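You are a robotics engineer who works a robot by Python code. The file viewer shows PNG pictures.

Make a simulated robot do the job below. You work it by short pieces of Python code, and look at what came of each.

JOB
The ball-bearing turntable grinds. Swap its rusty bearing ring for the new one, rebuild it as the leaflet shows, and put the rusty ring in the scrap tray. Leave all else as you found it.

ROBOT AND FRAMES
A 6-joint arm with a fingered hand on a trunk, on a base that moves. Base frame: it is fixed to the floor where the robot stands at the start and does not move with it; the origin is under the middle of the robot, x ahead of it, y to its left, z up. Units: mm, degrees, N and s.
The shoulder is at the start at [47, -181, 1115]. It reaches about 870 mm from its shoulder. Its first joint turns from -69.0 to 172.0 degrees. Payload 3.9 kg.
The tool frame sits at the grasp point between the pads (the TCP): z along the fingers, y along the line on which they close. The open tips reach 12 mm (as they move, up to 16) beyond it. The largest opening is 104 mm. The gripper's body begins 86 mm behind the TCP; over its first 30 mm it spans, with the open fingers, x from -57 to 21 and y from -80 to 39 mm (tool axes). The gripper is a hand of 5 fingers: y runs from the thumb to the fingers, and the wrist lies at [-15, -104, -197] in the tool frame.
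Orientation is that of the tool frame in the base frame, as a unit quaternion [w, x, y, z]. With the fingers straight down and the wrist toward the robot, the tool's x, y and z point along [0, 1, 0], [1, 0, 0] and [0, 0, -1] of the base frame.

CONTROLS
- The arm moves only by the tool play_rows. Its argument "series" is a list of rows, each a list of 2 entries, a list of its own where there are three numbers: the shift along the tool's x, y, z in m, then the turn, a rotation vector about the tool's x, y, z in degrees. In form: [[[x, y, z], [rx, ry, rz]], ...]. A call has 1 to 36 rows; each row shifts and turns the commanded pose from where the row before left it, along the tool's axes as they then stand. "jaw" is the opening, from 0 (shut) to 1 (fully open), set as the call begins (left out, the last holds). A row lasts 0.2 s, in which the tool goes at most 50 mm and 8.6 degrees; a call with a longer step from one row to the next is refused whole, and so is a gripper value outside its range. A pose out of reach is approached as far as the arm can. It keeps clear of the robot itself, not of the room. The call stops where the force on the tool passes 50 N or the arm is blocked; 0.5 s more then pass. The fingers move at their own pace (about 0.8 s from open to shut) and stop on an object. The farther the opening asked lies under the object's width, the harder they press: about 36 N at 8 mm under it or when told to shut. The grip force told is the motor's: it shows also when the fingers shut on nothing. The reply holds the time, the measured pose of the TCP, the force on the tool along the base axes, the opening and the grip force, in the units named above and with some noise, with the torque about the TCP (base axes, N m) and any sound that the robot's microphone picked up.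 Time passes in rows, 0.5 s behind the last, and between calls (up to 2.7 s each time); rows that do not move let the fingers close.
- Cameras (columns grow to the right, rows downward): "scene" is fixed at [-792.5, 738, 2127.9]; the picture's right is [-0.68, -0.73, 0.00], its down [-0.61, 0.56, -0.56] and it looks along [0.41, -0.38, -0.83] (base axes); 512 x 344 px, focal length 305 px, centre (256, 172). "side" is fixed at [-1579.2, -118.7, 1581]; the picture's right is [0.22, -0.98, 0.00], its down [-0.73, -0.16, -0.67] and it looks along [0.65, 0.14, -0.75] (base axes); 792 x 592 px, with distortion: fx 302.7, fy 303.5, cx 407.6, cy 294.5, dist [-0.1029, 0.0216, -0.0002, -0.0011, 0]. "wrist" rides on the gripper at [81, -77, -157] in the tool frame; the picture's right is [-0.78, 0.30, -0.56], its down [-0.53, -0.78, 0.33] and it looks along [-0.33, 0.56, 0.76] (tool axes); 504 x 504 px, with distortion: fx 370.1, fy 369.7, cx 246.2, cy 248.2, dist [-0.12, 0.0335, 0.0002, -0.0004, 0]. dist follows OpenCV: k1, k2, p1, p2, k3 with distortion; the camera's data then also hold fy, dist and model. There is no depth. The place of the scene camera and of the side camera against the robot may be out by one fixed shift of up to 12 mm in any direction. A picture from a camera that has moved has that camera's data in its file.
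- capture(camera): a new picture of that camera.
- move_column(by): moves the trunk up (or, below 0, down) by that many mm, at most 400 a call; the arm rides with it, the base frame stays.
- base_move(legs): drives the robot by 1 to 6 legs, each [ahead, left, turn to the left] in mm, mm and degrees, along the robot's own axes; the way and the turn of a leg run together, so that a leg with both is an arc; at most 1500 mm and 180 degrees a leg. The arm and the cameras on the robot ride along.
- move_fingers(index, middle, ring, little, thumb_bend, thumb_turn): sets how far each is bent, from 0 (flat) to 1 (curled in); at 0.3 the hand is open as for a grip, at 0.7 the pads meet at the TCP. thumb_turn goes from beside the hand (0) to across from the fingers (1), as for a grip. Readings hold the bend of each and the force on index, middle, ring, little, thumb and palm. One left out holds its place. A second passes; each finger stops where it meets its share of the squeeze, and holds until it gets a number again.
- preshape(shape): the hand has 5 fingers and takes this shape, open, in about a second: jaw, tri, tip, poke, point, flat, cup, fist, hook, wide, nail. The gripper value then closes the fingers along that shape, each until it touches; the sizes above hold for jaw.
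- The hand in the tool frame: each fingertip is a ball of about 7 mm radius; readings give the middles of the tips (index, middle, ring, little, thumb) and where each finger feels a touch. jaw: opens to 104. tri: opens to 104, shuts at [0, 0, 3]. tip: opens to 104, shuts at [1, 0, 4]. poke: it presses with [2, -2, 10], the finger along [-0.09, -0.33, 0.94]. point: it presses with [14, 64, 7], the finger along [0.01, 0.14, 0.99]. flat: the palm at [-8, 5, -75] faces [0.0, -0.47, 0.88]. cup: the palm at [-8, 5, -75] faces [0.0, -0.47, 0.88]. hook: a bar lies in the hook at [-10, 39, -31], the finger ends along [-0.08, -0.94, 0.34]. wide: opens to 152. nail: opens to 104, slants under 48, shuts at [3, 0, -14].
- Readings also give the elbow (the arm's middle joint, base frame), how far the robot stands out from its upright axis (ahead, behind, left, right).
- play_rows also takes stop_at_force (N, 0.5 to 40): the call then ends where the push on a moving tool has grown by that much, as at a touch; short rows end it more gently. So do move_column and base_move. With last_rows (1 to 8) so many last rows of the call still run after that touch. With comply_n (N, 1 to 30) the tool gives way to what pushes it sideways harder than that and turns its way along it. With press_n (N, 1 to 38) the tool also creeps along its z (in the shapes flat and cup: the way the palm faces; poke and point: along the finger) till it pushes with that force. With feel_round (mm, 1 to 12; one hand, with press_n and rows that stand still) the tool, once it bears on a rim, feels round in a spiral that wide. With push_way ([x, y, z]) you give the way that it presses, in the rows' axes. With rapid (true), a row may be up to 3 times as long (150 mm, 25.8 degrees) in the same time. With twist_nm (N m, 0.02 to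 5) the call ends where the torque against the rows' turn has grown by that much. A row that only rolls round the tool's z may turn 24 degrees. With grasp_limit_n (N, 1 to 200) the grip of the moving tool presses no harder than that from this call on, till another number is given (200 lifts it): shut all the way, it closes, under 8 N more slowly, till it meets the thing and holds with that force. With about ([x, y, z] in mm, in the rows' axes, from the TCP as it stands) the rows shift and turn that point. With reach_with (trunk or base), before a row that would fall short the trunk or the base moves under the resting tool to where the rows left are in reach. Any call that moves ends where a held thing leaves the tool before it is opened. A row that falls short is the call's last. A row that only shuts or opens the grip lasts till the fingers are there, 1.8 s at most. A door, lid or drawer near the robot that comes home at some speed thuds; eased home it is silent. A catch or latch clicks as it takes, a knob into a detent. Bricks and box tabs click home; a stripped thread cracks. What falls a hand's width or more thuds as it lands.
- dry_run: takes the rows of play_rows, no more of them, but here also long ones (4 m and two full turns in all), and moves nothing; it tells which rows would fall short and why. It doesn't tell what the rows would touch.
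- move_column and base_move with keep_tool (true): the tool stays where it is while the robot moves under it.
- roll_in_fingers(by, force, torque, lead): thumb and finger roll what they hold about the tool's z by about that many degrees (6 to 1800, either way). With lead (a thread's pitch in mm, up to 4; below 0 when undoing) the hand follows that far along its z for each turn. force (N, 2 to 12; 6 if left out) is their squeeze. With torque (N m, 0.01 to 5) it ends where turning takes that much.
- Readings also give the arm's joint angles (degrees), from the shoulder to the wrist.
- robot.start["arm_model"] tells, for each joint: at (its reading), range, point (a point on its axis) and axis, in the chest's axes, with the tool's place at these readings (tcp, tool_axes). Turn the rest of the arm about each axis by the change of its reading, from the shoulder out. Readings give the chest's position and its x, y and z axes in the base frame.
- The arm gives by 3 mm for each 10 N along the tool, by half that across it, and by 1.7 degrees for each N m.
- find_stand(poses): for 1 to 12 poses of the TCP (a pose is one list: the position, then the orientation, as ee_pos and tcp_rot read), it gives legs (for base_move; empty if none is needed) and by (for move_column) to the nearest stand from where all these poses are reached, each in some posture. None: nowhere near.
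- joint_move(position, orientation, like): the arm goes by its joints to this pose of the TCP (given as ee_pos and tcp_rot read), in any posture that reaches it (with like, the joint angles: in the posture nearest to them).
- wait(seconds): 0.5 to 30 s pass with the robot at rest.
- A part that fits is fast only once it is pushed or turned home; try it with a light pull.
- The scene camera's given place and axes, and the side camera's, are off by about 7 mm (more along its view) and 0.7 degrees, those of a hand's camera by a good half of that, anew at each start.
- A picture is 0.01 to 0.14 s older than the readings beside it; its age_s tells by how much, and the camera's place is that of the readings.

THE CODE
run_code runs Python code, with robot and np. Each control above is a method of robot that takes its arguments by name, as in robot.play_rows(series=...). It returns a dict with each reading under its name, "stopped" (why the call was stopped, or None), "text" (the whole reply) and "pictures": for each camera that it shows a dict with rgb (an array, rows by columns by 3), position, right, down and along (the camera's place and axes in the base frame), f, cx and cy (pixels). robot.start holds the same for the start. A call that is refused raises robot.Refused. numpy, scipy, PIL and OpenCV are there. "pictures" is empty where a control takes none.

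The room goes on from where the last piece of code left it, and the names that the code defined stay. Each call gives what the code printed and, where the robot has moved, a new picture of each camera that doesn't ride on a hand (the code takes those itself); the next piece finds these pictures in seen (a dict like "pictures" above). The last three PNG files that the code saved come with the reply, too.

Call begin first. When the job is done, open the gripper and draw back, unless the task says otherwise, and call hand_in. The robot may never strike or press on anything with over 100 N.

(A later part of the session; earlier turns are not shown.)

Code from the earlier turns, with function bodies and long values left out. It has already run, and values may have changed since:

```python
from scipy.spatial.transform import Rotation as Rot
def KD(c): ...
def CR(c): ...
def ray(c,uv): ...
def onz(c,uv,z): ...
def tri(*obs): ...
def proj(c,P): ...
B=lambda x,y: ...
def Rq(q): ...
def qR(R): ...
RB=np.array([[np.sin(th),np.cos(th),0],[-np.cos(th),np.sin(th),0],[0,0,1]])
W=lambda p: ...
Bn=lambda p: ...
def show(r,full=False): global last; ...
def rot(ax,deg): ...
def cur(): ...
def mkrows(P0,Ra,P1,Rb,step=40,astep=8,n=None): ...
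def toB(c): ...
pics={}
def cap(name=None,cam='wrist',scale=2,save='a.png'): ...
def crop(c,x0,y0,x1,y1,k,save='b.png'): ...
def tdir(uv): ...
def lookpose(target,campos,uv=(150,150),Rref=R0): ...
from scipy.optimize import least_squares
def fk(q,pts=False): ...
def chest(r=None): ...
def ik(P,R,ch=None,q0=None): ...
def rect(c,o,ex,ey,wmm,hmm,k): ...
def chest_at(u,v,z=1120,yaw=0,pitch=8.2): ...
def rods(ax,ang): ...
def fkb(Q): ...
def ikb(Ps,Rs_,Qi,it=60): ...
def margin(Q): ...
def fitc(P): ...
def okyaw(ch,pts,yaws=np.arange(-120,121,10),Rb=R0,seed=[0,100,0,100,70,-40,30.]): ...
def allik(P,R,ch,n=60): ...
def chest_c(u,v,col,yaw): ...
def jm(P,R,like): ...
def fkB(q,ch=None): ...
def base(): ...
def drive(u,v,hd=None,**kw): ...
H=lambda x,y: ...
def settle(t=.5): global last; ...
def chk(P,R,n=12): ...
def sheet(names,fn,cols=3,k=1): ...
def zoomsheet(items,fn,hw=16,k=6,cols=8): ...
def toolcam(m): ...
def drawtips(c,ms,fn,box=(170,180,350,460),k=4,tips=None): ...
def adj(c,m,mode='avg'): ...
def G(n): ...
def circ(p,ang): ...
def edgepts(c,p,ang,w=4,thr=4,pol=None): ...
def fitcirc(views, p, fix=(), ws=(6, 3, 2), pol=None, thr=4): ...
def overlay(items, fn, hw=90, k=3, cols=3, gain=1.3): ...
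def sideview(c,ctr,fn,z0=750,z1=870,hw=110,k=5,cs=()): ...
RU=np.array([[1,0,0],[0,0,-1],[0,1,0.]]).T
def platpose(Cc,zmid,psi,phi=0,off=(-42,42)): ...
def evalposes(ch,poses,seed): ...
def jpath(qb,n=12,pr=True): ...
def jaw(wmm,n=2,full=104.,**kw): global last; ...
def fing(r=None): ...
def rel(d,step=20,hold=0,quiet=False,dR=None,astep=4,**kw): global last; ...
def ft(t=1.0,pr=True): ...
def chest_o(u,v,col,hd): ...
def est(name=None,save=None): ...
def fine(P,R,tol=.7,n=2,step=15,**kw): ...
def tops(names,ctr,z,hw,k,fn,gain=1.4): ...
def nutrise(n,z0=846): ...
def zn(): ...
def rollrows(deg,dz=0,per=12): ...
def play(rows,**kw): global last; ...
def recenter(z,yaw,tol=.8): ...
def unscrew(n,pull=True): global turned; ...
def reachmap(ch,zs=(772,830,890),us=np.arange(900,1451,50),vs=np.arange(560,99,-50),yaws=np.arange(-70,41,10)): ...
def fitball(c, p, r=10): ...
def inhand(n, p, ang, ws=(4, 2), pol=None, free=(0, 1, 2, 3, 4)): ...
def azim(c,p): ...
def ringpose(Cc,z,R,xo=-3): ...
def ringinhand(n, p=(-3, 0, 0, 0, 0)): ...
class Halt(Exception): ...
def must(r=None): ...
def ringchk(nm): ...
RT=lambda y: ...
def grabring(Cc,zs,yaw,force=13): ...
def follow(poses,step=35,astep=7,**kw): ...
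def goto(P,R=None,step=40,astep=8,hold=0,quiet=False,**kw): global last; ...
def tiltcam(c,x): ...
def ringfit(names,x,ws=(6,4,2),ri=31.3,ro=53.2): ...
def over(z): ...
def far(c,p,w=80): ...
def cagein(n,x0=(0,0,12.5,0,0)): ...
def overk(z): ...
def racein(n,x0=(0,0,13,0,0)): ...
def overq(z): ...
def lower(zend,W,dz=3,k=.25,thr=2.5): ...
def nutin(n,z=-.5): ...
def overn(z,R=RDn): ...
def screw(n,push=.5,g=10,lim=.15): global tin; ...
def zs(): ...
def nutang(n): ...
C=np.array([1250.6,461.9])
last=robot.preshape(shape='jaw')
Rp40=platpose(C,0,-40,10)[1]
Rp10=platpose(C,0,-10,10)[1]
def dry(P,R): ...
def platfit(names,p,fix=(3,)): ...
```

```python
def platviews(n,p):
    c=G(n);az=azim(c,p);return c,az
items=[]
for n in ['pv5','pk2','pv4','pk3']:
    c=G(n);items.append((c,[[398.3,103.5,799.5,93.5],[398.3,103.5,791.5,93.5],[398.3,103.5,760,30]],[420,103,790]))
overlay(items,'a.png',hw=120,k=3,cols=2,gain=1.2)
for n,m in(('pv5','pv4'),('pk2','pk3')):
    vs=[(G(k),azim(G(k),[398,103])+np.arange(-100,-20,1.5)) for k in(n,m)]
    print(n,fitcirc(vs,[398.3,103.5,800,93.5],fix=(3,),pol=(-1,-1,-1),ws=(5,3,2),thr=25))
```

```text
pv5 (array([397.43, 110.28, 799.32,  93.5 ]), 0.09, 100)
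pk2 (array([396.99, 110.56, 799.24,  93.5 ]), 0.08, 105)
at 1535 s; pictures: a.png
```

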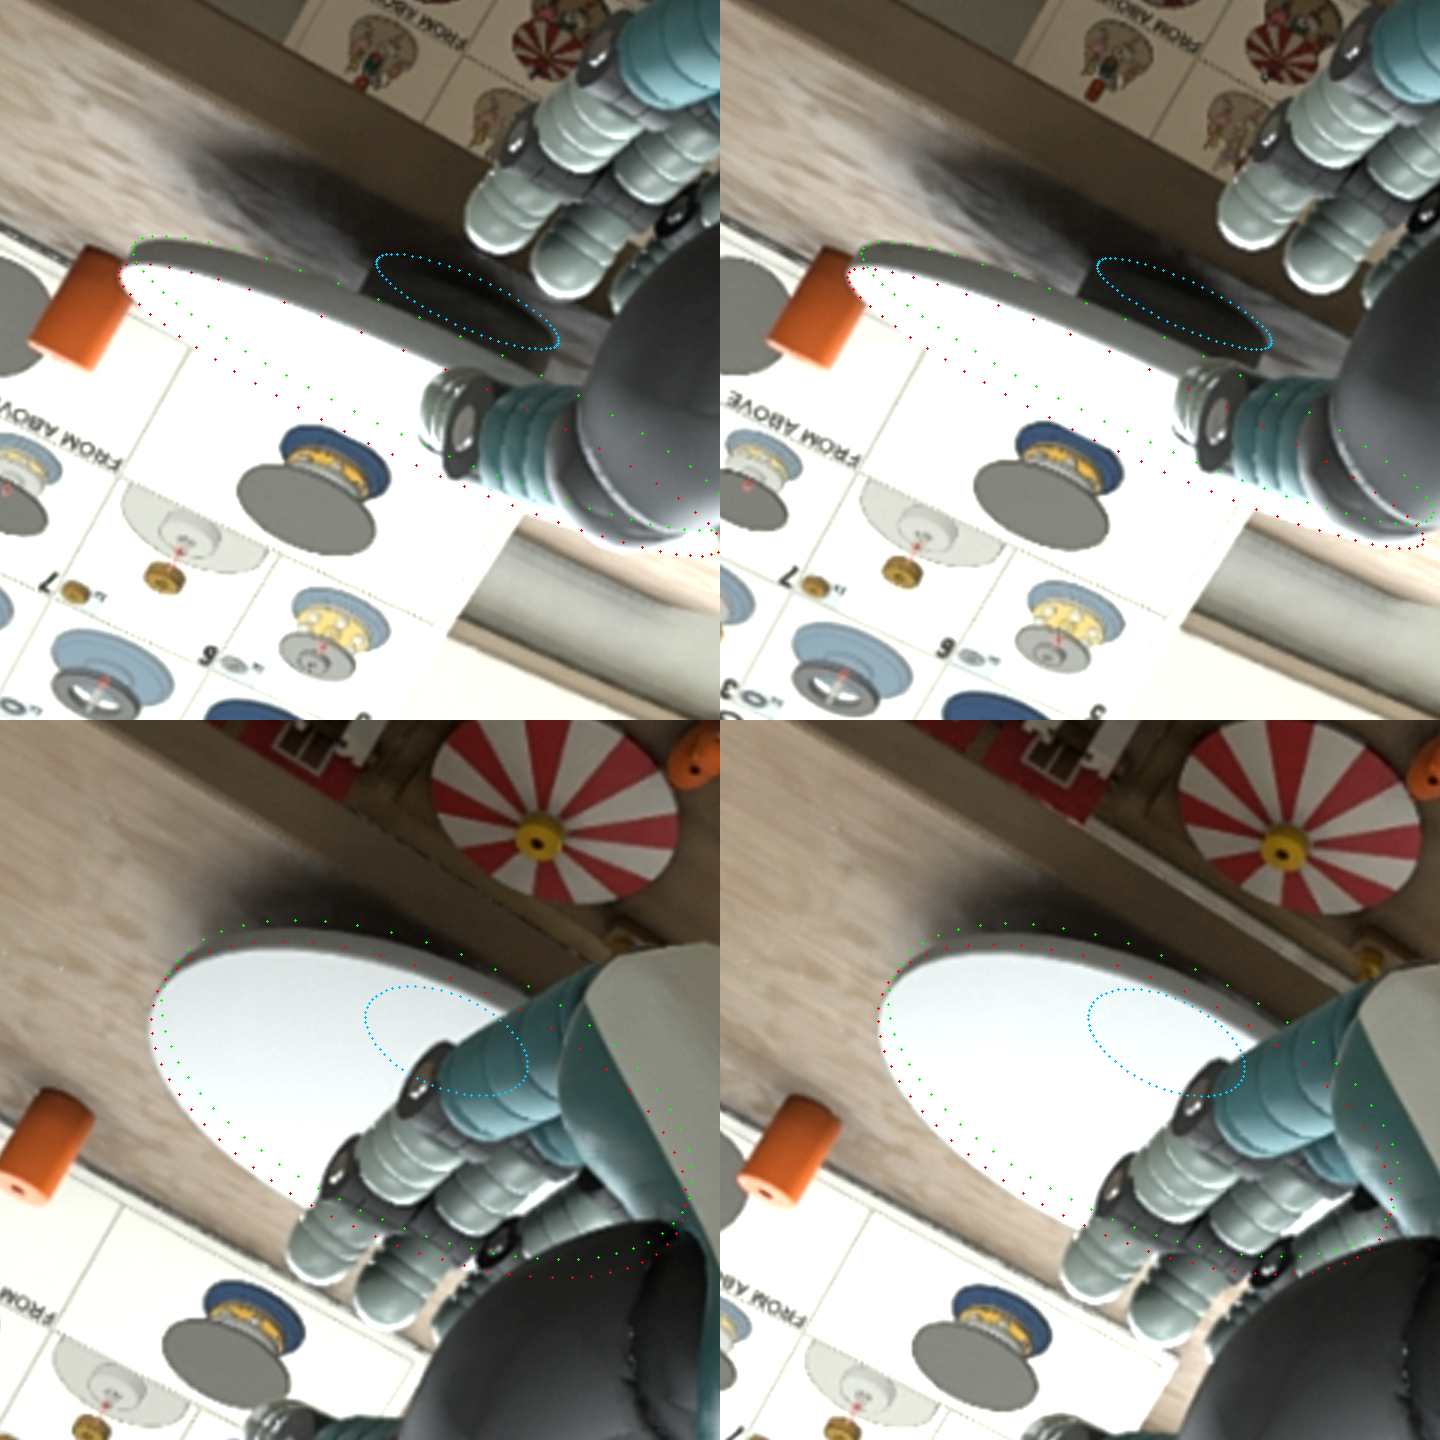

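```python
jaw(18,3)
a_=rot('z',-10)@np.array([0,1,0]);Pt=np.array([432.3,42.5,795.3])
fine(Pt-a_*50,Rp10,n=2);must()
fine(Pt,Rp10,step=3,stop_at_force=2.5,n=2);ft(.5);fing();cap('pv6')
sheet(['pv6','pk1','pu11'],'b.png',cols=3,k=1.2)
```

```text
fine: err [-0.4  -0.39 -0.4 ] [0.31 0.13 0.05]
t 1541.9 P [431.02  42.39 795.2 ] z [0.169, 0.971, 0.168] y [0.034, 0.164, -0.986] F [0.72 0.03 0.4 ] w 19.1 gf 0.1 stop stopped in row 18: the force on the tool changed by as much as was asked; the commanded pose now lies on the row's line, as far along as the tool got
P [430.94  42.33 795.1 ] Fmean [0.06, -0.44, 0.1] T [-0.012, 0.016, -0.01] w 19.1 gf 0.0 ff [0.0, 0.3, 0.0, 0.0, 0.0, 0.1] 
w 19.1 gf 0.0 ff [0.0, 0.3, 0.0, 0.0, 0.0, 0.1] tips [[5.9, 16.1, 3.7], [-10.8, 15.6, 4.6], [-27.6, 16.5, 0.2], [-42.9, 19.3, -11.8], [-0.6, -17.3, 3.1]] {}
at 1542 s; pictures: scene, side, a.png, b.png
```

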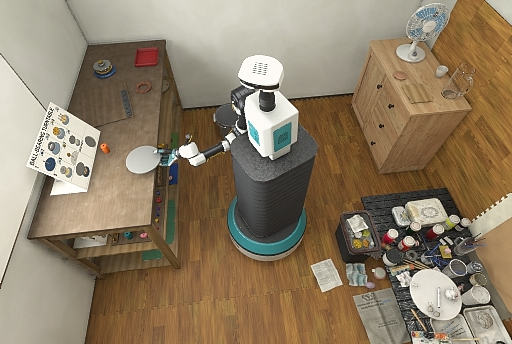

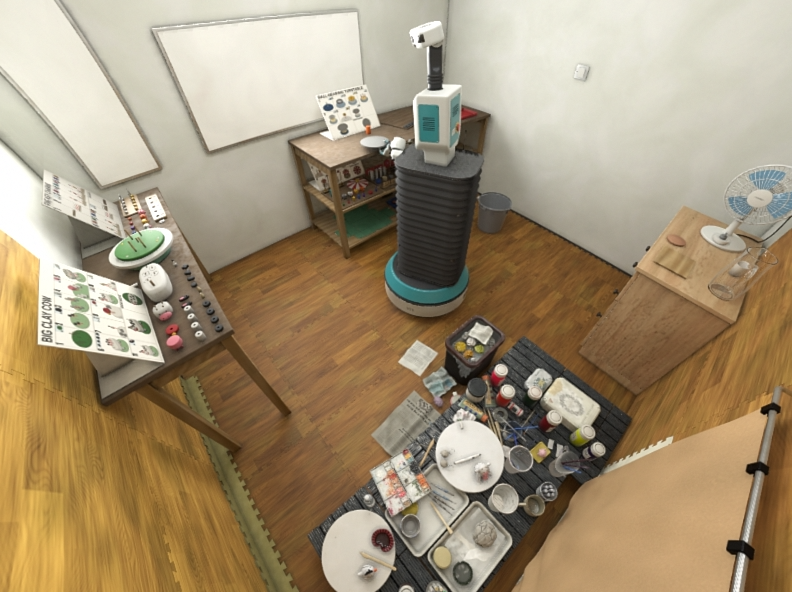

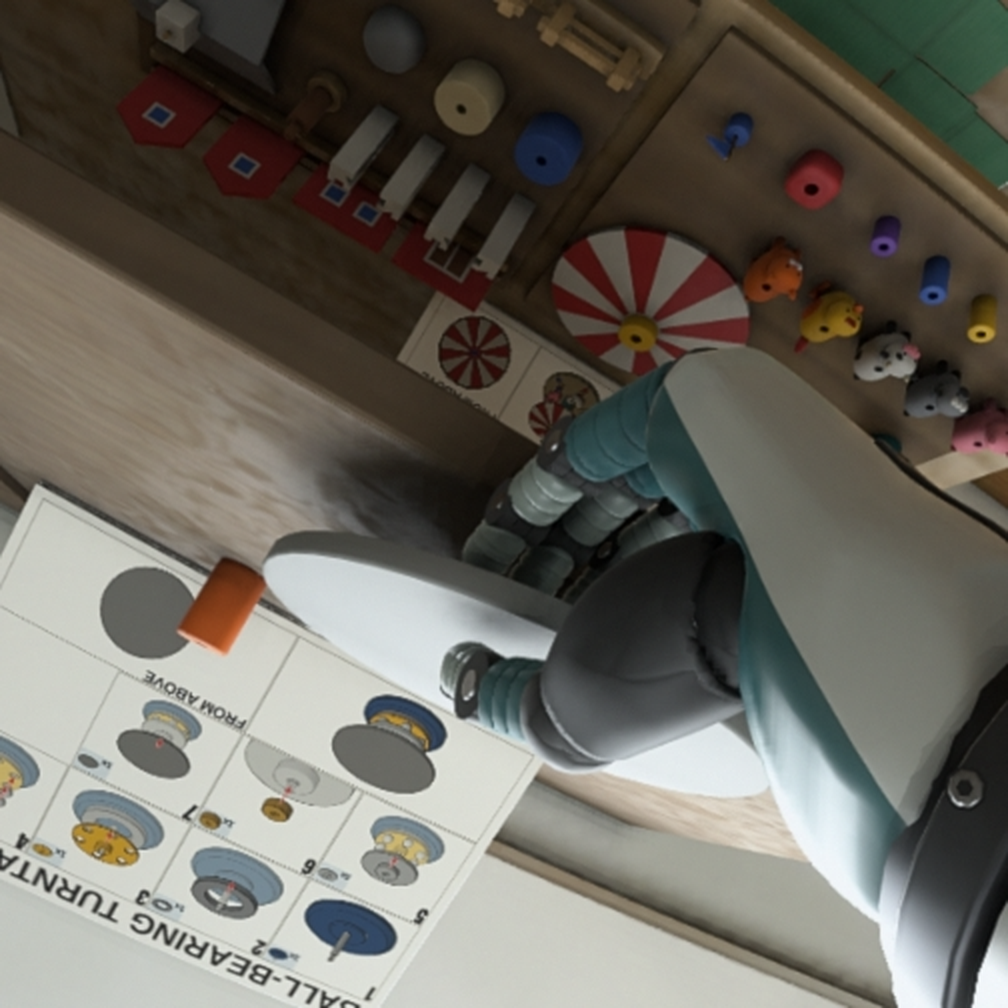

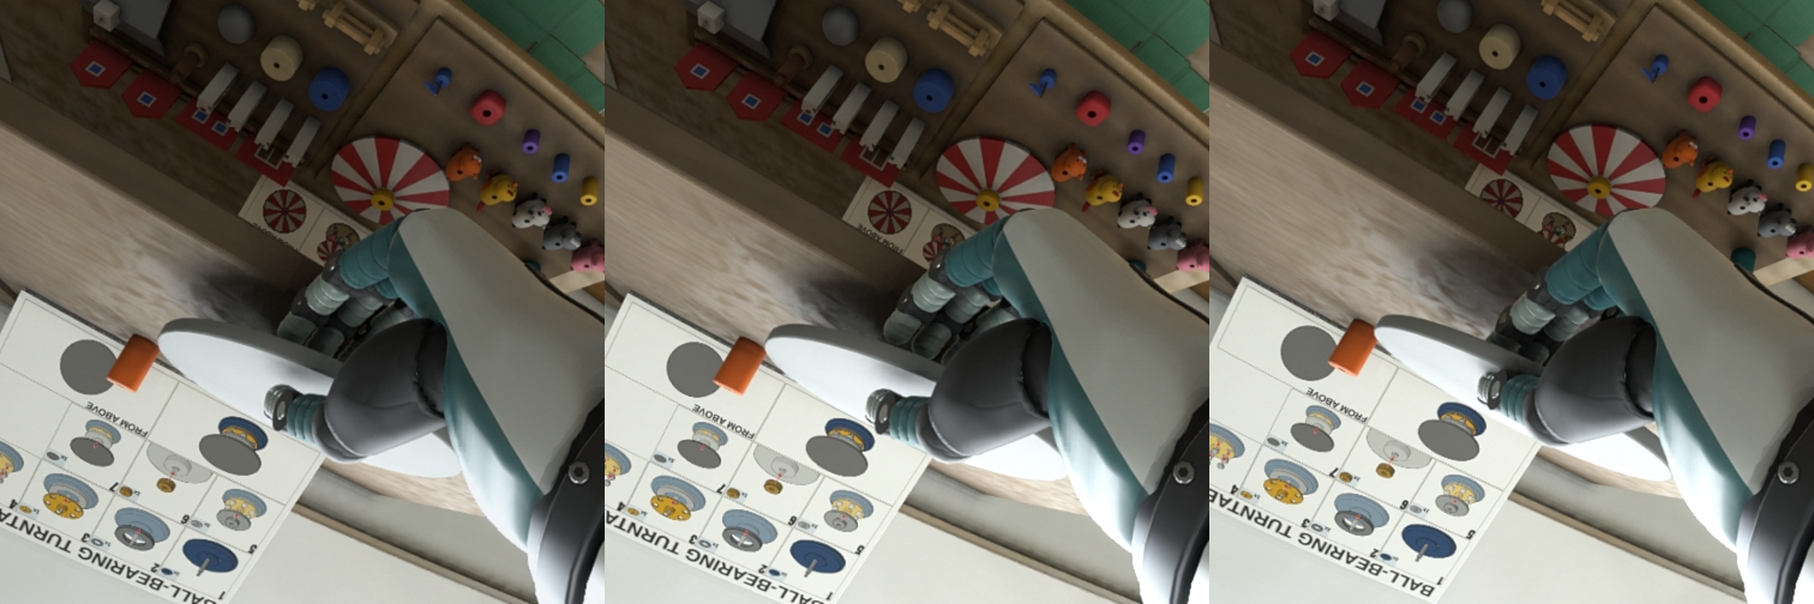

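```python
jaw(0,5,grasp_limit_n=10);ft(.5);fing();cap('pv7',save=None)
jaw(0,4,grasp_limit_n=20);ft(.5);fing();cap('pv8',save=None)
rel([0,0,18],step=2,quiet=True);must();ft(1);fing();cap('pv9')
sheet(['pv6','pv8','pv9','pu5','pu7','pu11'],'b.png',cols=3,k=1.2)
```

```text
P [430.96  42.47 794.7 ] Fmean [-0.13, 0.24, -0.06] T [-0.052, -0.099, -0.01] w 3.9 gf 9.9 ff [4.6, 2.8, 2.8, 0.3, 9.1, 0.0] 
w 3.9 gf 9.9 ff [4.6, 2.8, 2.8, 0.3, 9.1, 0.0] tips [[5.7, 7.9, 4.2], [-11.3, 7.7, 3.4], [-28.4, 6.8, 0.7], [-43.1, 5.1, -11.7], [0.0, -11.5, 3.3]] {'touch': [[6.4, 2.7, 4.9], [-11.3, 2.9, 4.7], [-27.6, 2.2, 1.4], [-41.0, -1.4, -10.6], [0.2, -6.5, 1.9]]}
P [430.7   42.16 794.2 ] Fmean [0.31, 0.44, 0.24] T [-0.038, -0.101, 0.02] w 2.8 gf 20.3 ff [10.5, 4.6, 3.5, 1.2, 18.4, 0.0] 
w 2.8 gf 20.3 ff [10.5, 4.6, 3.5, 1.2, 18.4, 0.0] tips [[6.2, 6.6, 3.4], [-9.6, 8.0, 3.7], [-28.1, 5.9, 0.1], [-43.0, 4.1, -12.6], [0.6, -10.4, 3.6]] {'touch': [[6.6, 2.7, 4.9], [-9.8, 3.1, 5.0], [-27.4, 2.4, 1.2], [-42.6, -0.6, -11.5], [-0.6, -4.8, 2.0]]}
P [429.83  41.65 812.5 ] Fmean [-0.04, -0.1, -2.71] T [-0.219, -0.072, -0.02] w 1.9 gf 20.3 ff [11.1, 7.0, 4.4, 0.3, 19.8, 0.1] 
w 1.9 gf 20.3 ff [11.1, 7.0, 4.4, 0.3, 19.8, 0.1] tips [[6.2, 6.6, 3.4], [-11.6, 6.6, 4.8], [-28.1, 5.9, 0.1], [-41.9, 5.1, -13.6], [0.6, -10.4, 3.6]] {'touch': [[6.9, 3.8, 4.7], [-10.2, 3.2, 5.6], [-27.9, 2.5, 1.5], [-42.5, -2.4, -11.4], [0.5, -5.9, 1.6]]}
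at 1549 s; pictures: scene, side, a.png, b.png
```

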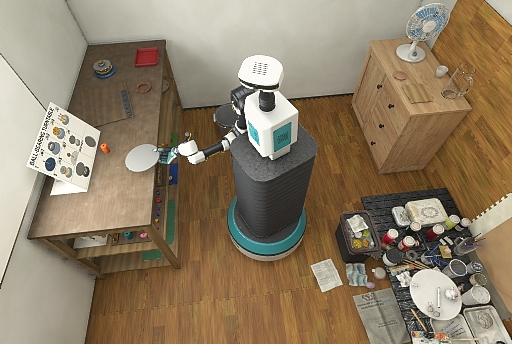

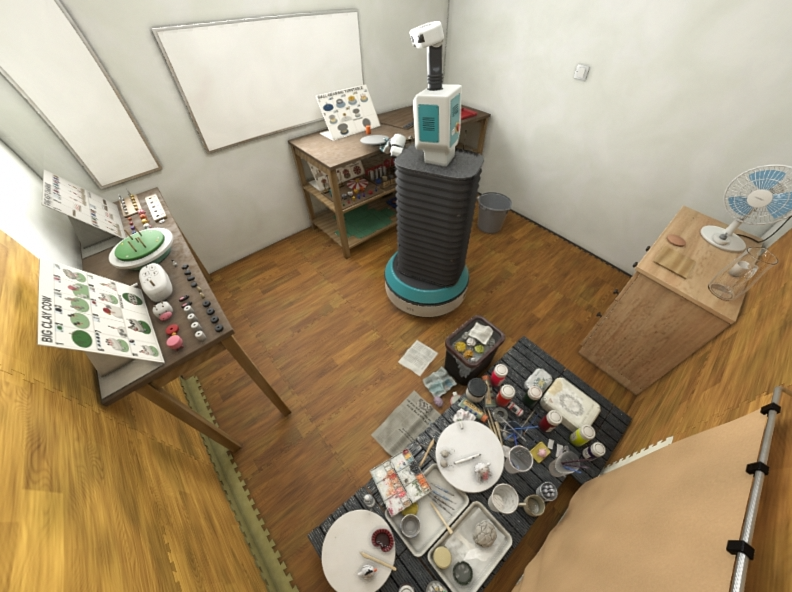

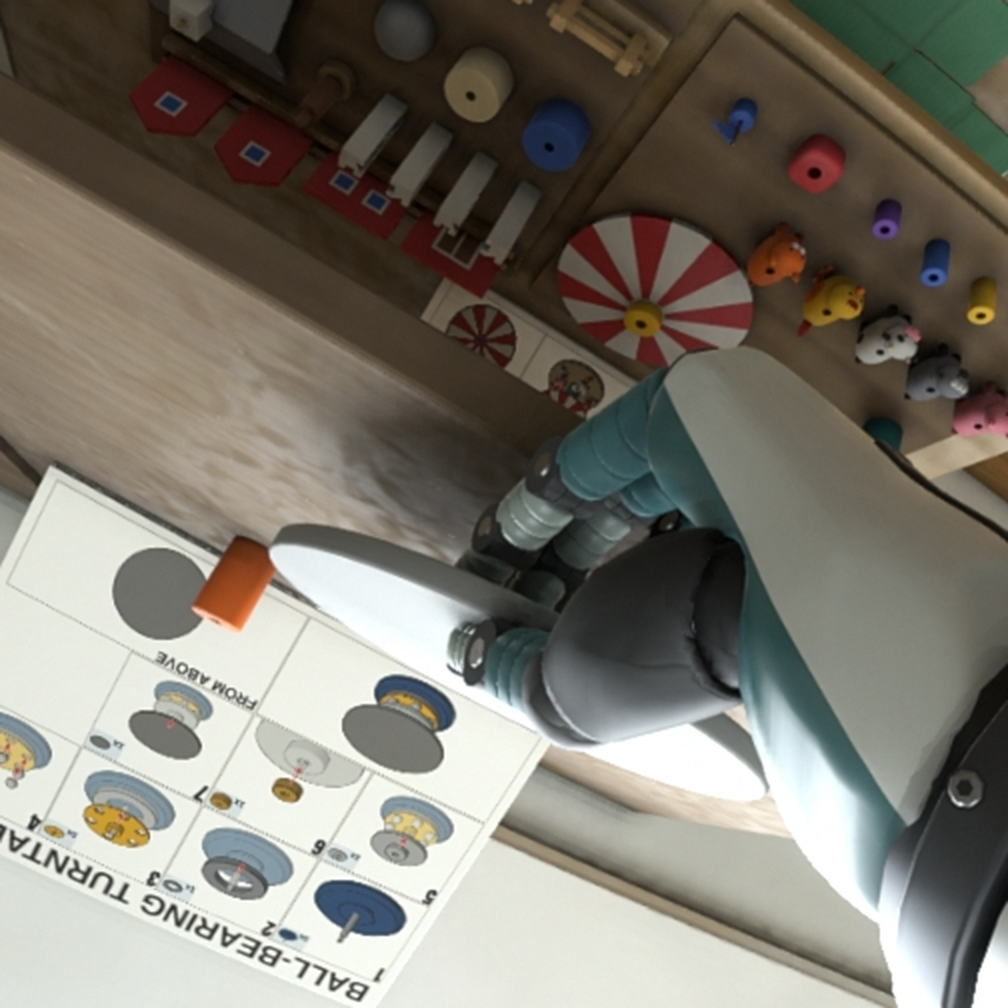

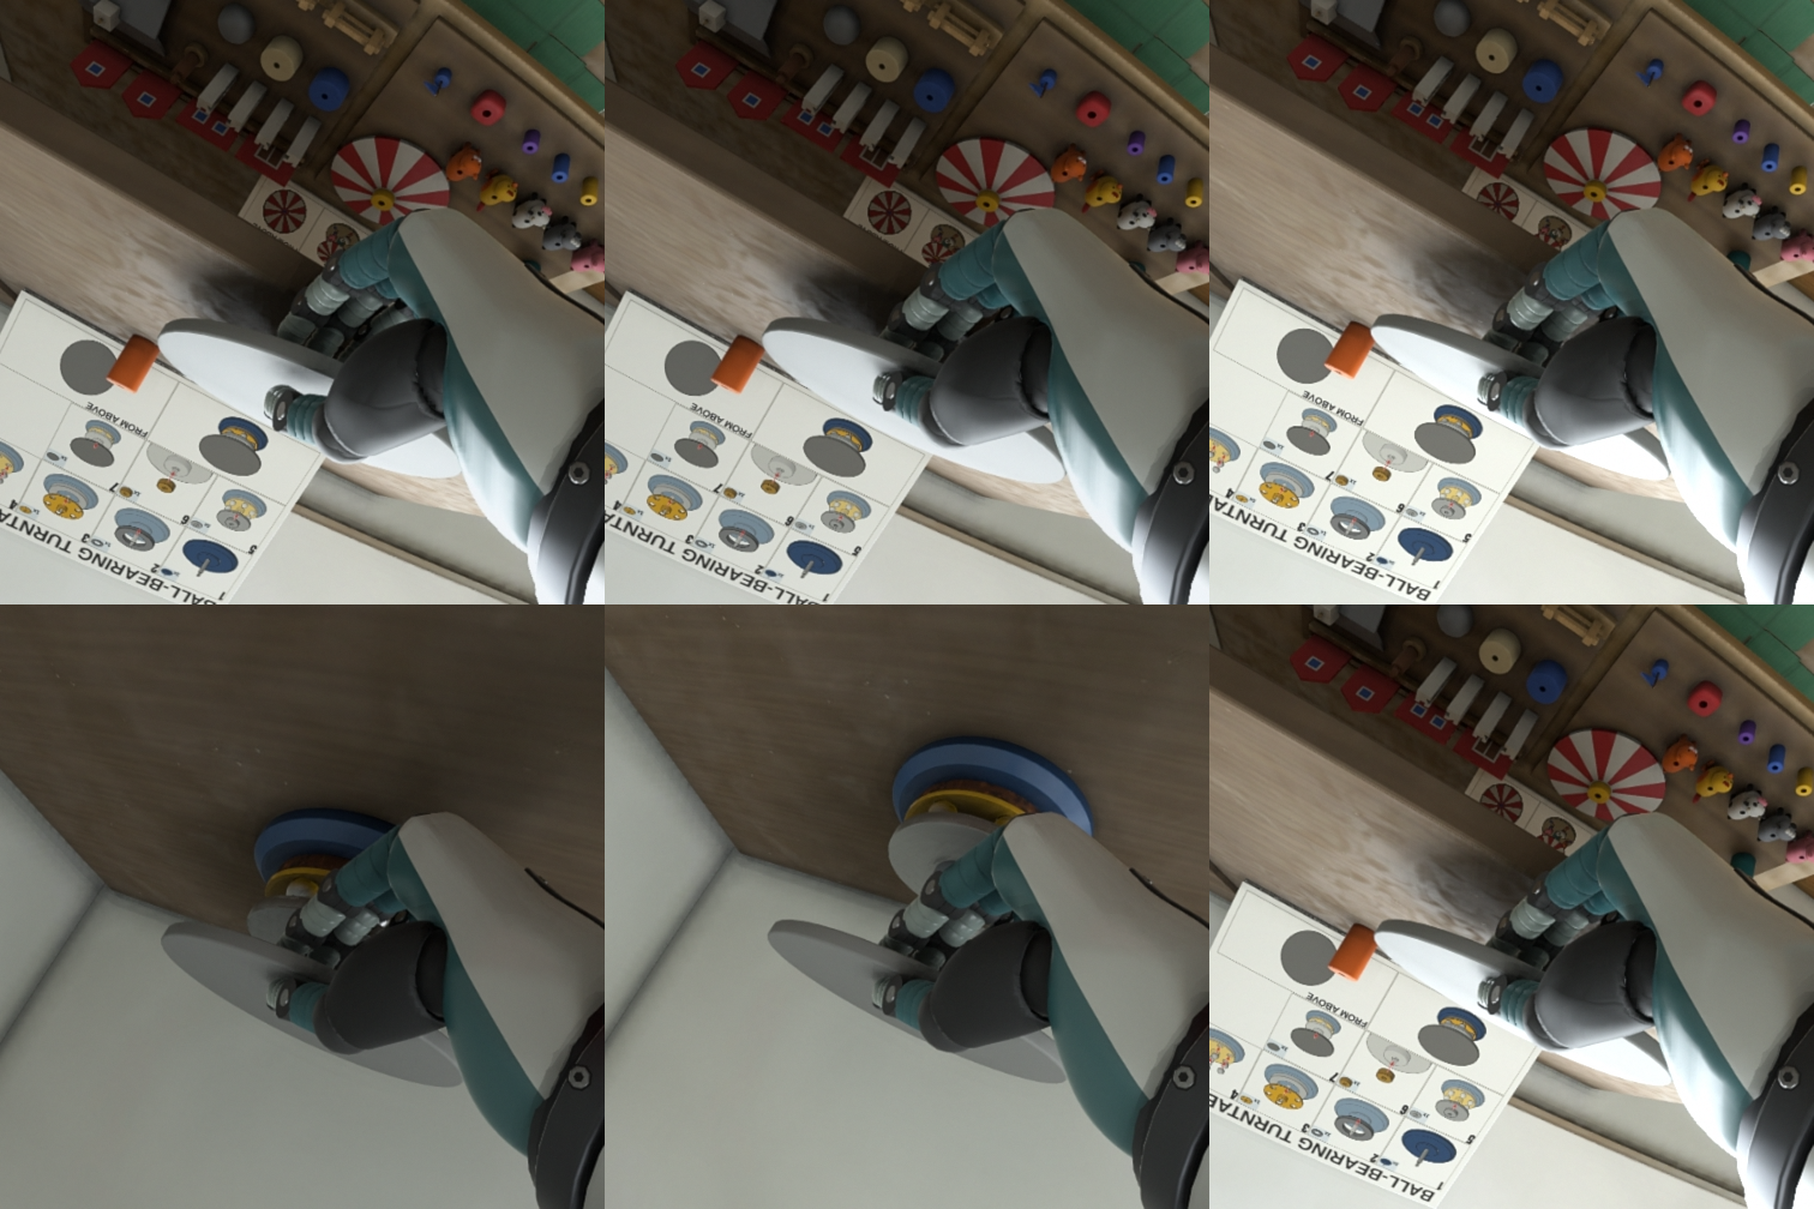

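```python
Rp20=platpose(C,0,-20,10)[1]
goto([440,50,880],Rp10,step=8,quiet=True);must()
goto([461,74,930],Rp20,step=8,astep=1.5,quiet=True);must();ft(.5);fing();cap('pv10',save=None)
drive(560,-430,5.3,stop_at_force=10);must();fing()
drive(640,-330,stop_at_force=10);must();fing();settle();cap('pv11')
```

```text
P [459.12  73.84 927.1 ] Fmean [0.02, -0.3, -2.75] T [-0.237, -0.048, -0.01] w 1.7 gf 19.9 ff [10.7, 6.9, 4.7, 0.3, 19.7, 0.1] 
w 1.7 gf 19.9 ff [10.7, 6.9, 4.7, 0.3, 19.7, 0.1] tips [[6.2, 6.6, 3.4], [-10.1, 7.0, 4.3], [-28.1, 5.9, 0.1], [-41.9, 5.1, -13.6], [0.0, -9.9, 2.8]] {'touch': [[6.9, 3.1, 4.3], [-10.8, 3.3, 5.1], [-27.6, 2.5, 1.6], [-41.8, -2.3, -10.9], [-0.3, -6.2, 2.4]]}
t 1564.2 P [978.86 108.61 926.  ] z [0.642, 0.748, 0.171] y [0.117, 0.125, -0.985] F [ 0.32  0.23 -3.  ] w 1.7 gf 20.0 stop None
base [ 565.5 -432.7    4.9]
w 1.7 gf 20.0 ff [11.1, 7.3, 4.6, 0.0, 20.1, 0.1] tips [[5.8, 8.5, 4.1], [-10.8, 7.7, 3.6], [-27.4, 5.9, -0.2], [-41.9, 5.1, -13.6], [0.0, -9.9, 2.8]] {'touch': [[6.1, 4.4, 4.9], [-11.0, 3.2, 5.6], [-27.2, 2.7, 1.0], None, [-0.3, -5.5, 0.7]]}
t 1567.7 P [1052.88  208.61  927.9 ] z [0.642, 0.747, 0.17] y [0.117, 0.124, -0.985] F [ 0.62 -0.17 -2.8 ] w 1.7 gf 19.5 stop None
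base [ 638.2 -332.4    5. ]
w 1.7 gf 19.5 ff [11.2, 7.6, 4.0, 0.2, 20.1, 0.0] tips [[5.8, 8.5, 4.1], [-10.8, 7.7, 3.6], [-27.6, 6.5, -0.1], [-41.9, 5.1, -13.6], [-1.4, -10.5, 2.6]] {'touch': [[5.9, 4.9, 5.3], [-11.4, 3.6, 5.4], [-27.8, 1.8, 0.8], None, [-0.8, -5.3, 1.2]]}
at 1568 s; pictures: scene, side, a.png
```

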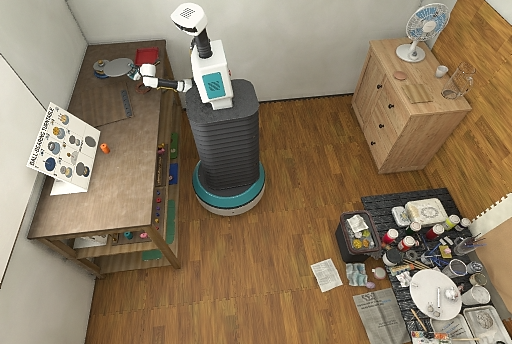

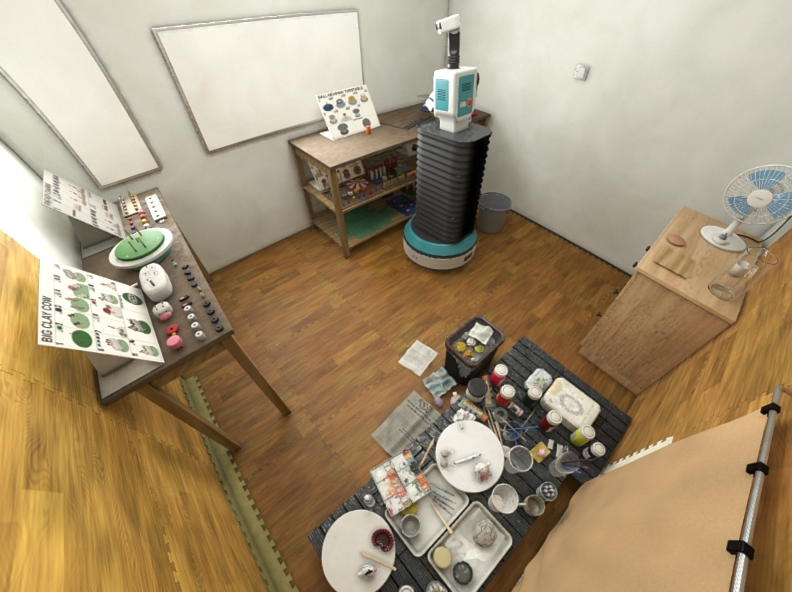

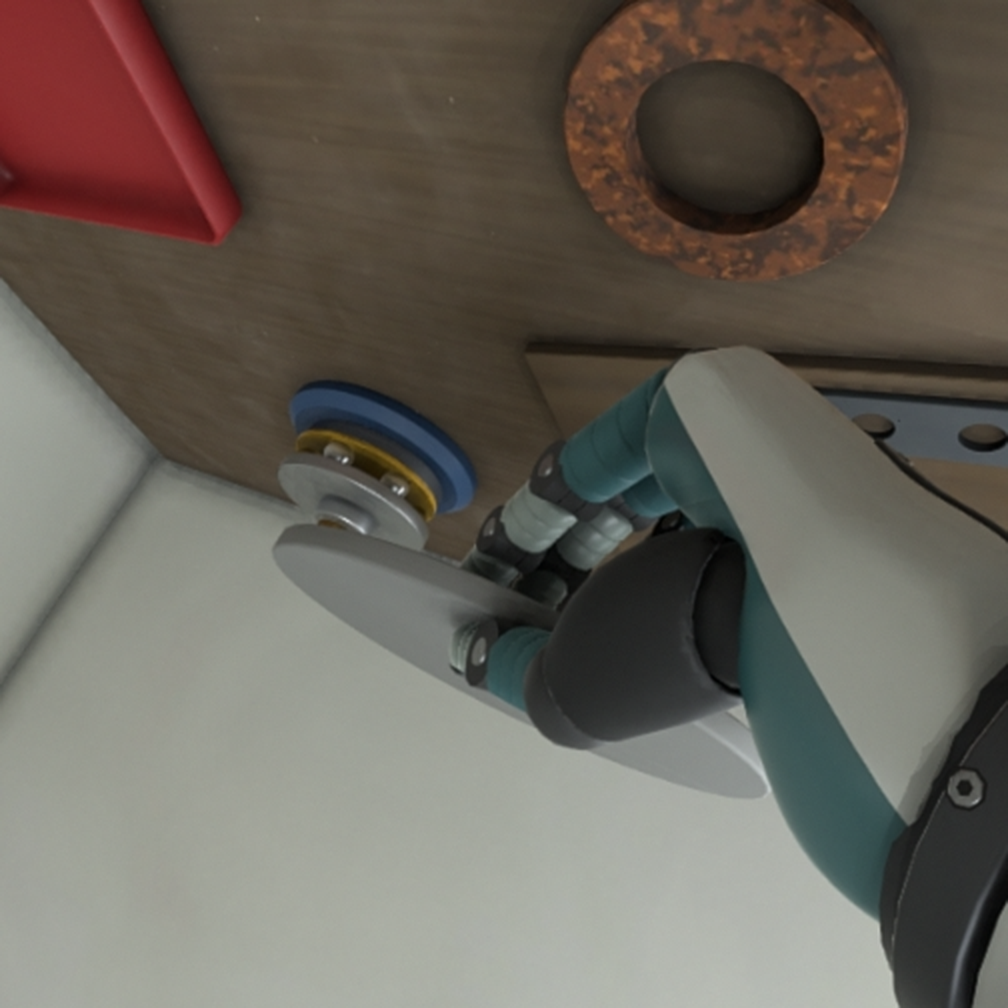

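```python
drive(752,-285,stop_at_force=10);must()
drive(778,-232,stop_at_force=10);must();settle();cap('pv12');fing()
def platin(n,x0=None,r=92.0,free=(0,1,2,3,4),ws=(6,3,2)):
    # platter top face in the world frame: centre + two tilts, from far silhouette and near bottom edge
    c=G(n);P,R=pics[n]['tool']
    if x0 is None:
        Rh=R@rot('x',-10) if False else rot('z',np.degrees(np.arctan2(-R[0,2],R[1,2])))@RU
        x0=[*(P+Rh@np.array([-43,0,54])+[0,0,3]),0,0]
    x=np.array(x0,float);free=list(free)
    for w in ws:
        cc=tiltcam(c,x);az=np.degrees(np.arctan2(-cc['position'][1],-cc['position'][0]))
        E=[(0,edgepts(cc,np.array([0,0,0,r]),np.radians(az+np.r_[np.arange(-108,-12,2.),np.arange(22,108,2.)]),w,8,None)),
           (-8,edgepts(cc,np.array([0,0,-8,r]),np.radians(az+np.arange(-160,-118,2.)),w,8,None))]
        E=[e for e in E if len(e[1])]
        def f(y):
            q=x.copy();q[free]=y
            return np.concatenate([((proj(tiltcam(c,q),circ([0,0,z,r],e[:,0]))-e[:,1:3])*e[:,3:5]).sum(1) for z,e in E])
        o=least_squares(f,x[free],loss='cauchy',f_scale=.3);x[free]=o.x
    return x,round(float(np.median(np.abs(o.fun))),2),len(o.fun)
items=[]
for n in ['pu4','pu5','pu6','pu7','pu8','pv12']:
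    x,e,k=platin(n);P,R=pics[n]['tool'];print(n,x,e,k,'in tool',R.T@(x[:3]-P))
    items.append((tiltcam(G(n),x),[[0,0,0,92],[0,0,-8,92]],[0,0,0]))
overlay(items,'b.png',hw=150,k=2,cols=3,gain=1.4)
```

```text
t 1571.4 P [1167.02  255.92  927.5 ] z [0.642, 0.748, 0.171] y [0.117, 0.125, -0.985] F [-0.87  0.85 -2.7 ] w 1.7 gf 20.0 stop None
base [ 756.7 -282.4    4.7]
t 1573.5 P [1189.06  306.32  926.7 ] z [0.642, 0.747, 0.17] y [0.117, 0.124, -0.985] F [-0.17 -0.62 -2.8 ] w 1.7 gf 20.0 stop None
base [ 776.7 -232.3    4.7]
w 1.7 gf 20.1 ff [11.2, 7.7, 4.1, 0.2, 20.1, 0.0] tips [[5.8, 8.5, 4.1], [-10.8, 7.7, 3.6], [-27.6, 6.5, -0.1], [-41.9, 5.1, -13.6], [-1.4, -10.5, 2.6]] {'touch': [[6.1, 3.9, 5.7], [-11.4, 2.3, 4.6], [-28.6, 2.0, 1.0], None, [-1.4, -5.1, 0.6]]}
pu4 [1255.51  460.52  856.4     0.25   -0.19] 0.08 100 in tool [-43.29   3.65  55.83]
pu5 [1255.93  459.51  858.1    -0.53    1.94] 0.05 103 in tool [-43.43   5.24  55.51]
pu6 [1255.21  460.26  863.24   -2.16    3.34] 0.07 103 in tool [-42.66   6.43  55.68]
pu7 [1255.04  459.76  917.77   -2.61    3.1 ] 0.07 111 in tool [-42.78   7.36  56.5 ]
pu8 [1196.9   389.93  928.41   -2.43    3.23] 0.06 112 in tool [-42.73   7.15  55.55]
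pv12 [1193.74  377.7   927.99   -2.9     3.12] 0.05 109 in tool [-43.25   8.63  56.78]
at 1574 s; pictures: scene, side, a.png, b.png
```

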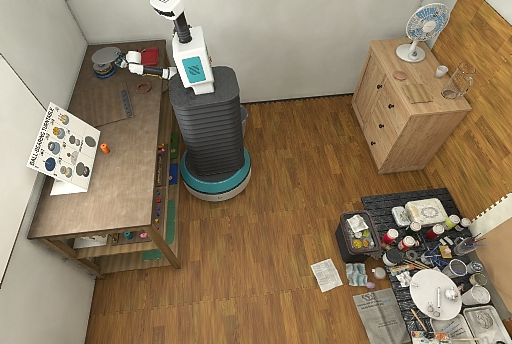

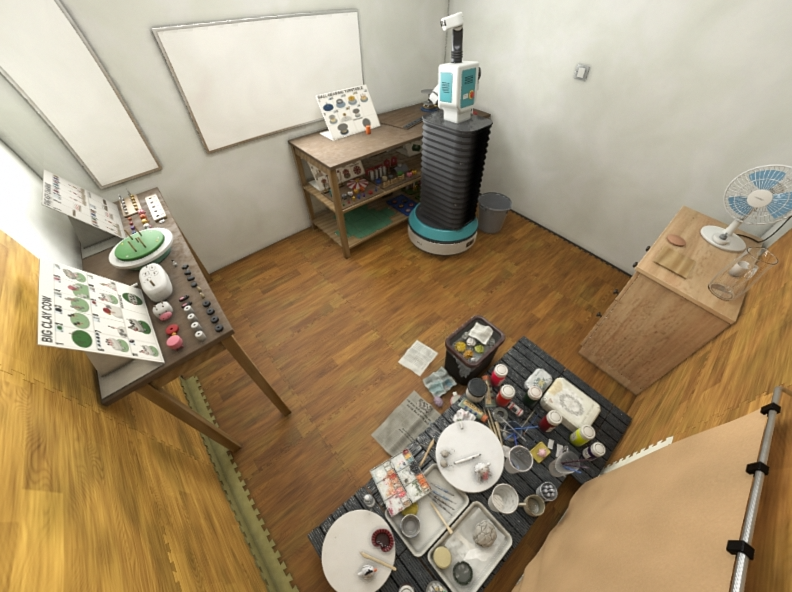

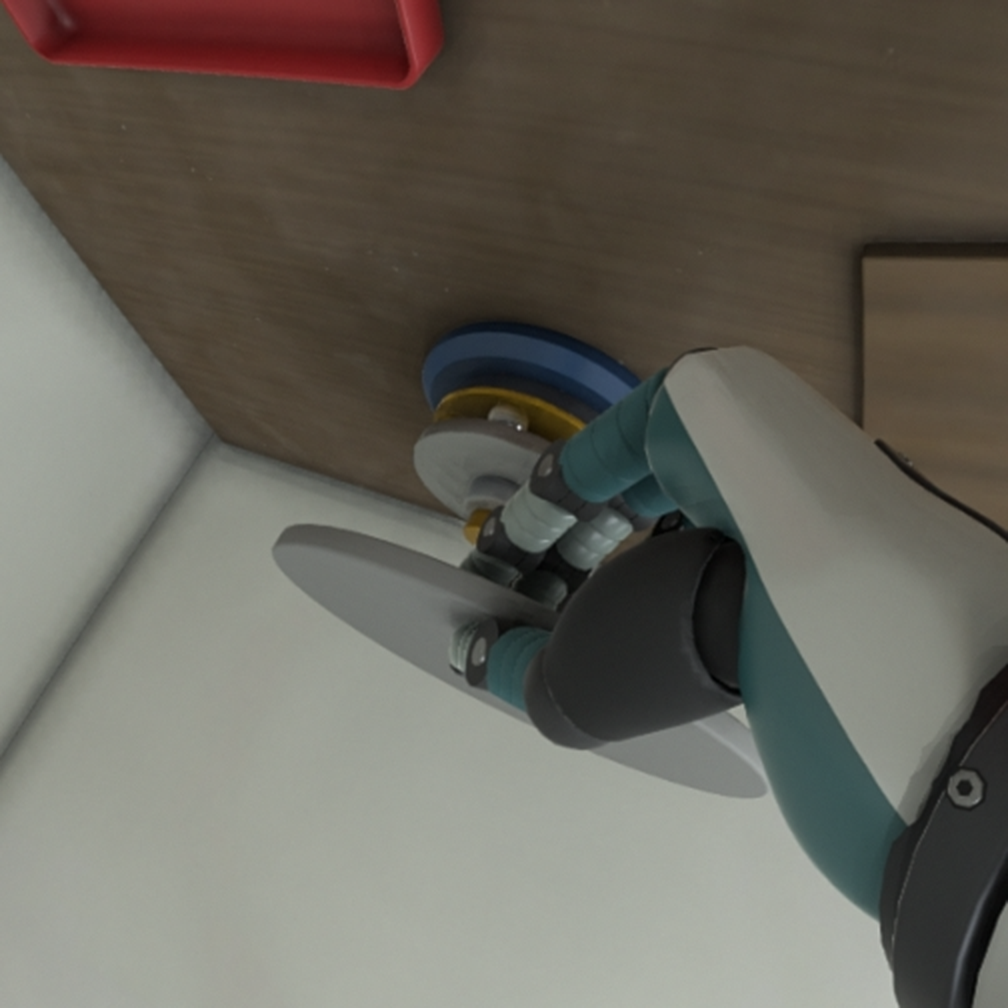

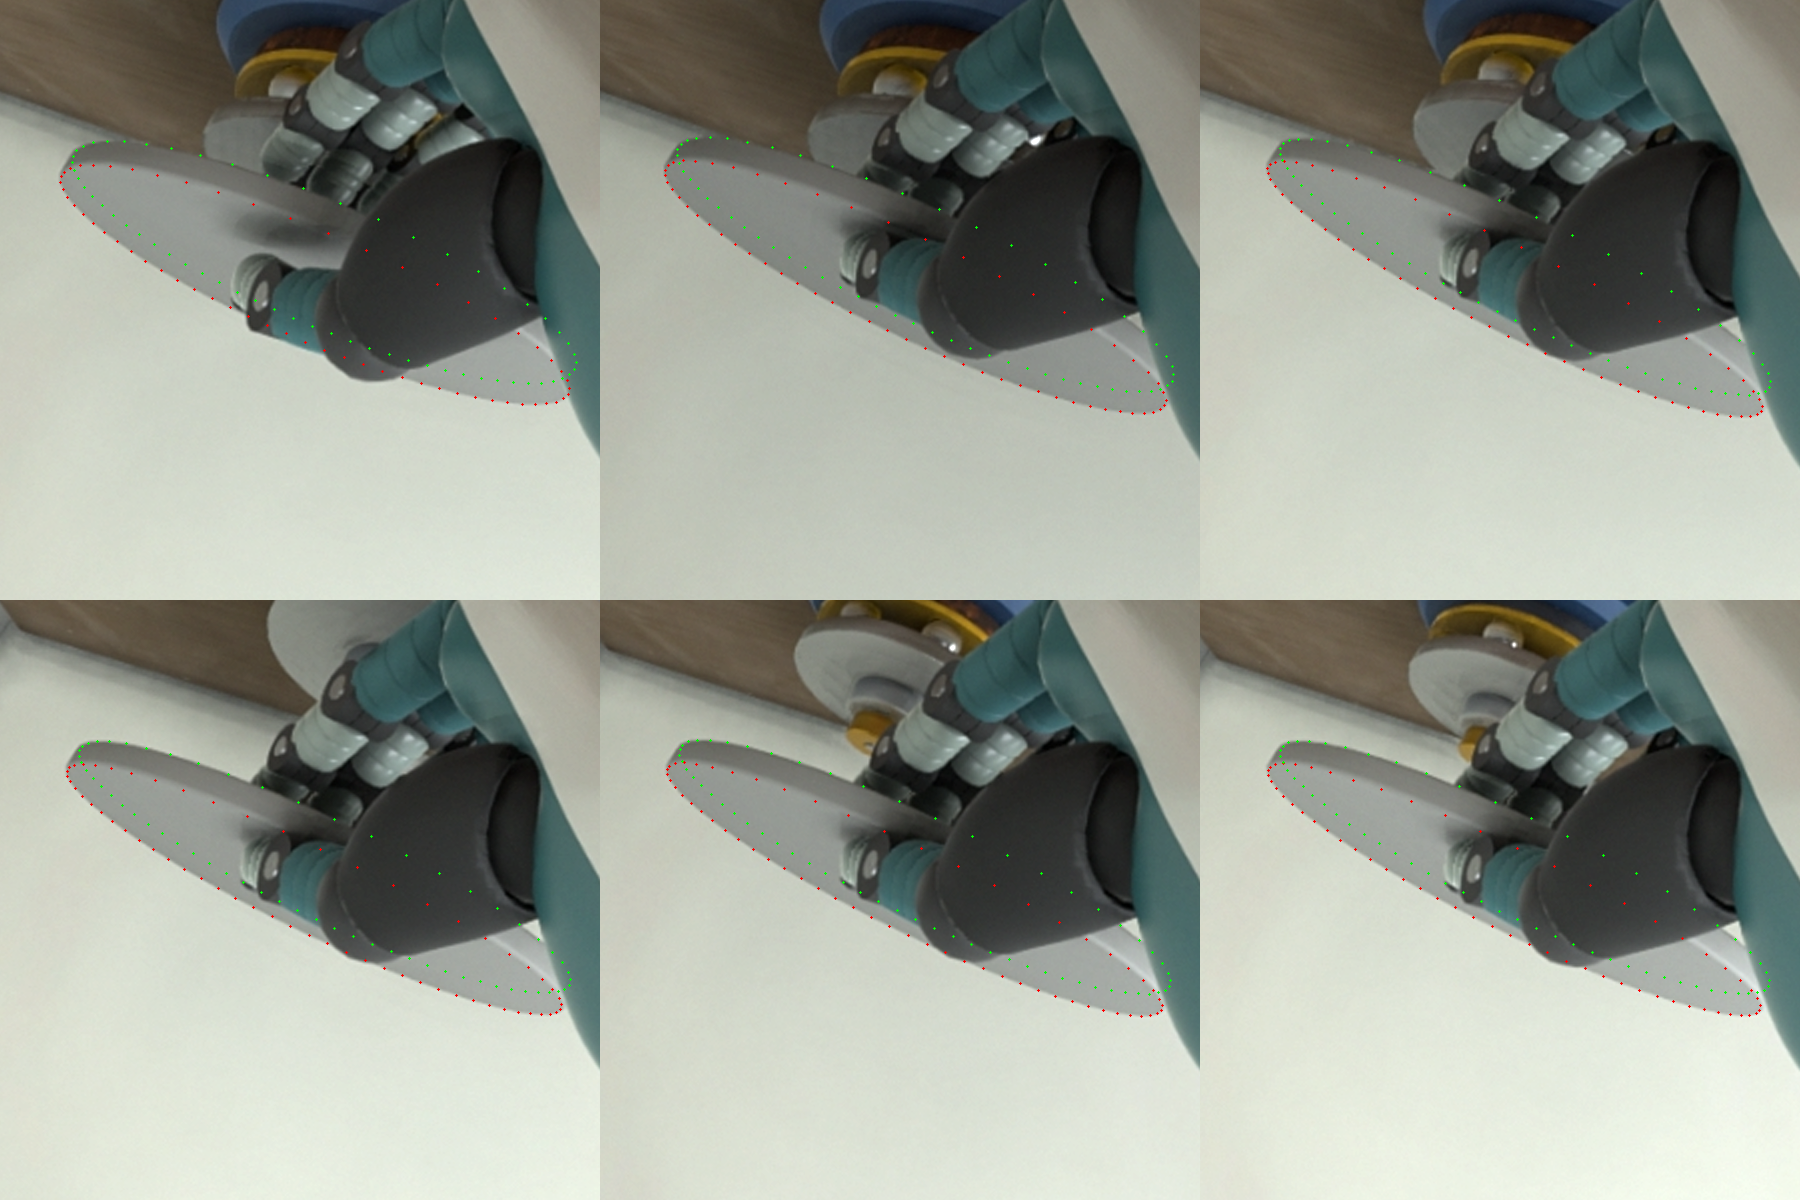

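```python
def basefit(n,c0):
    c=G(n);az=azim(c,c0)
    best=None
    # near silhouette of the blue base against the bench
    return fitcirc([(c,az+180+np.arange(-25,85,1.5)*SG)],[c0[0],c0[1],760.5,74],fix=(2,3),ws=(5,3,2),pol=(1,0,-1),thr=4)
for SG in(1,-1):
    for n,c0 in(('pu4',(1255.5,460.2)),('pu6',(1255.5,460.2)),('pu7',(1255.5,460.2)),('pu8',(1255.5,460.2)),('pv1',C),('pv12',C)): print(SG,n,basefit(n,c0))
x,_,_=platin('pv12');P,R=pics['pv12']['tool']
pin=R.T@(x[:3]-P);Rin=R.T@Rot.from_rotvec(np.radians([x[3],x[4],0])).as_matrix()
Rlev=Rot.from_rotvec(np.radians([-x[3],-x[4],0])).as_matrix()@R
print(Rlev,[chk(np.array([*C,z])-Rlev@pin,Rlev) for z in(915,856)])
```

```text
1 pu4 (array([1254.76,  461.39,  760.5 ,   74.  ]), 0.19, 56)
1 pu6 (array([1254.69,  461.04,  760.5 ,   74.  ]), 0.2, 58)
1 pu7 (array([1255.42,  462.84,  760.5 ,   74.  ]), 0.15, 71)
1 pu8 (array([1256.86,  463.64,  760.5 ,   74.  ]), 0.03, 74)
1 pv1 (array([1250.89,  463.79,  760.5 ,   74.  ]), 0.04, 71)
1 pv12 (array([1250.47,  463.43,  760.5 ,   74.  ]), 0.03, 74)
-1 pu4 (array([1254.45,  461.37,  760.5 ,   74.  ]), 0.19, 19)
-1 pu6 (array([1254.48,  461.05,  760.5 ,   74.  ]), 0.05, 22)
-1 pu7 (array([1255.67,  462.79,  760.5 ,   74.  ]), 0.03, 66)
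-1 pu8 (array([1252.09,  465.07,  760.5 ,   74.  ]), 0.6, 44)
-1 pv1 (array([1250.96,  463.77,  760.5 ,   74.  ]), 0.02, 42)
-1 pv12 (array([1250.31,  463.48,  760.5 ,   74.  ]), 0.03, 37)
[[ 0.76  0.17  0.63]
 [-0.65  0.17  0.74]
 [ 0.01 -0.97  0.24]] [(array([  21.54,   20.18,    0.  ,   84.22,  -31.58,  -55.02, -124.74]), array([ 0. , 36.5, 73.9]), array([1057.46,  -58.51,  884.08])), (array([  20.03,   18.48,    0.  ,   74.59,  -38.95,  -46.44, -115.65]), array([ 0. , 37.1, 61.2]), array([1048.75,  -66.06,  877.91]))]
at 1574 s; pictures: none, as the robot has not moved
```

```python
SG=1
def platmeas(n):
    settle();cap(n,save=None);x,e,k=platin(n);b=basefit(n,C)
    print(n,'plat',x,e,'base',b[0][:2],b[1],'diff',x[:2]-b[0][:2],'F',RB.T@np.array(last['mean force']));return x,b[0]
def platcorr(x,b,zt,want=(.3,-1.3),g=.8,**kw):
    P,R=cur();dR=Rot.from_rotvec(-g*np.radians([x[3]-.2,x[4]+.2,0])).as_matrix()
    d=np.r_[g*(b[:2]+want-x[:2]),zt-x[2]]
    arm=x[:3]-P;return rel(d-(dR@arm-arm),dR=dR,step=3,astep=1,quiet=True,**kw)
goto(np.array([1225,425,925])-Rlev@pin,Rlev,step=8,astep=1,quiet=True);must()
goto(np.array([*C,915])-Rlev@pin,Rlev,step=8,astep=1,quiet=True);must()
x,b=platmeas('pw0');platcorr(x,b,895,want=(0,-2.2),stop_at_force=2.5);must()
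x,b=platmeas('pw1');platcorr(x,b,879,stop_at_force=2.5);must()
x,b=platmeas('pw2');cap('pw2')
```

```text
pw0 plat [1250.29  461.34  915.61   -0.27   -0.58] 0.05 base [1250.22  464.69] 0.05 diff [ 0.08 -3.35] F [-0.4  -0.16 -2.68]
pw1 plat [1251.5   461.67  894.2     0.08   -0.49] 0.05 base [1250.93  463.8 ] 0.05 diff [ 0.57 -2.13] F [-0.49 -0.27 -3.06]
pw2 plat [1249.15  461.61  877.68    0.14    0.35] 0.04 base [1250.06  462.89] 0.06 diff [-0.91 -1.28] F [ 0.14  0.31 -2.98]
at 1584 s; pictures: scene, side, a.png
```

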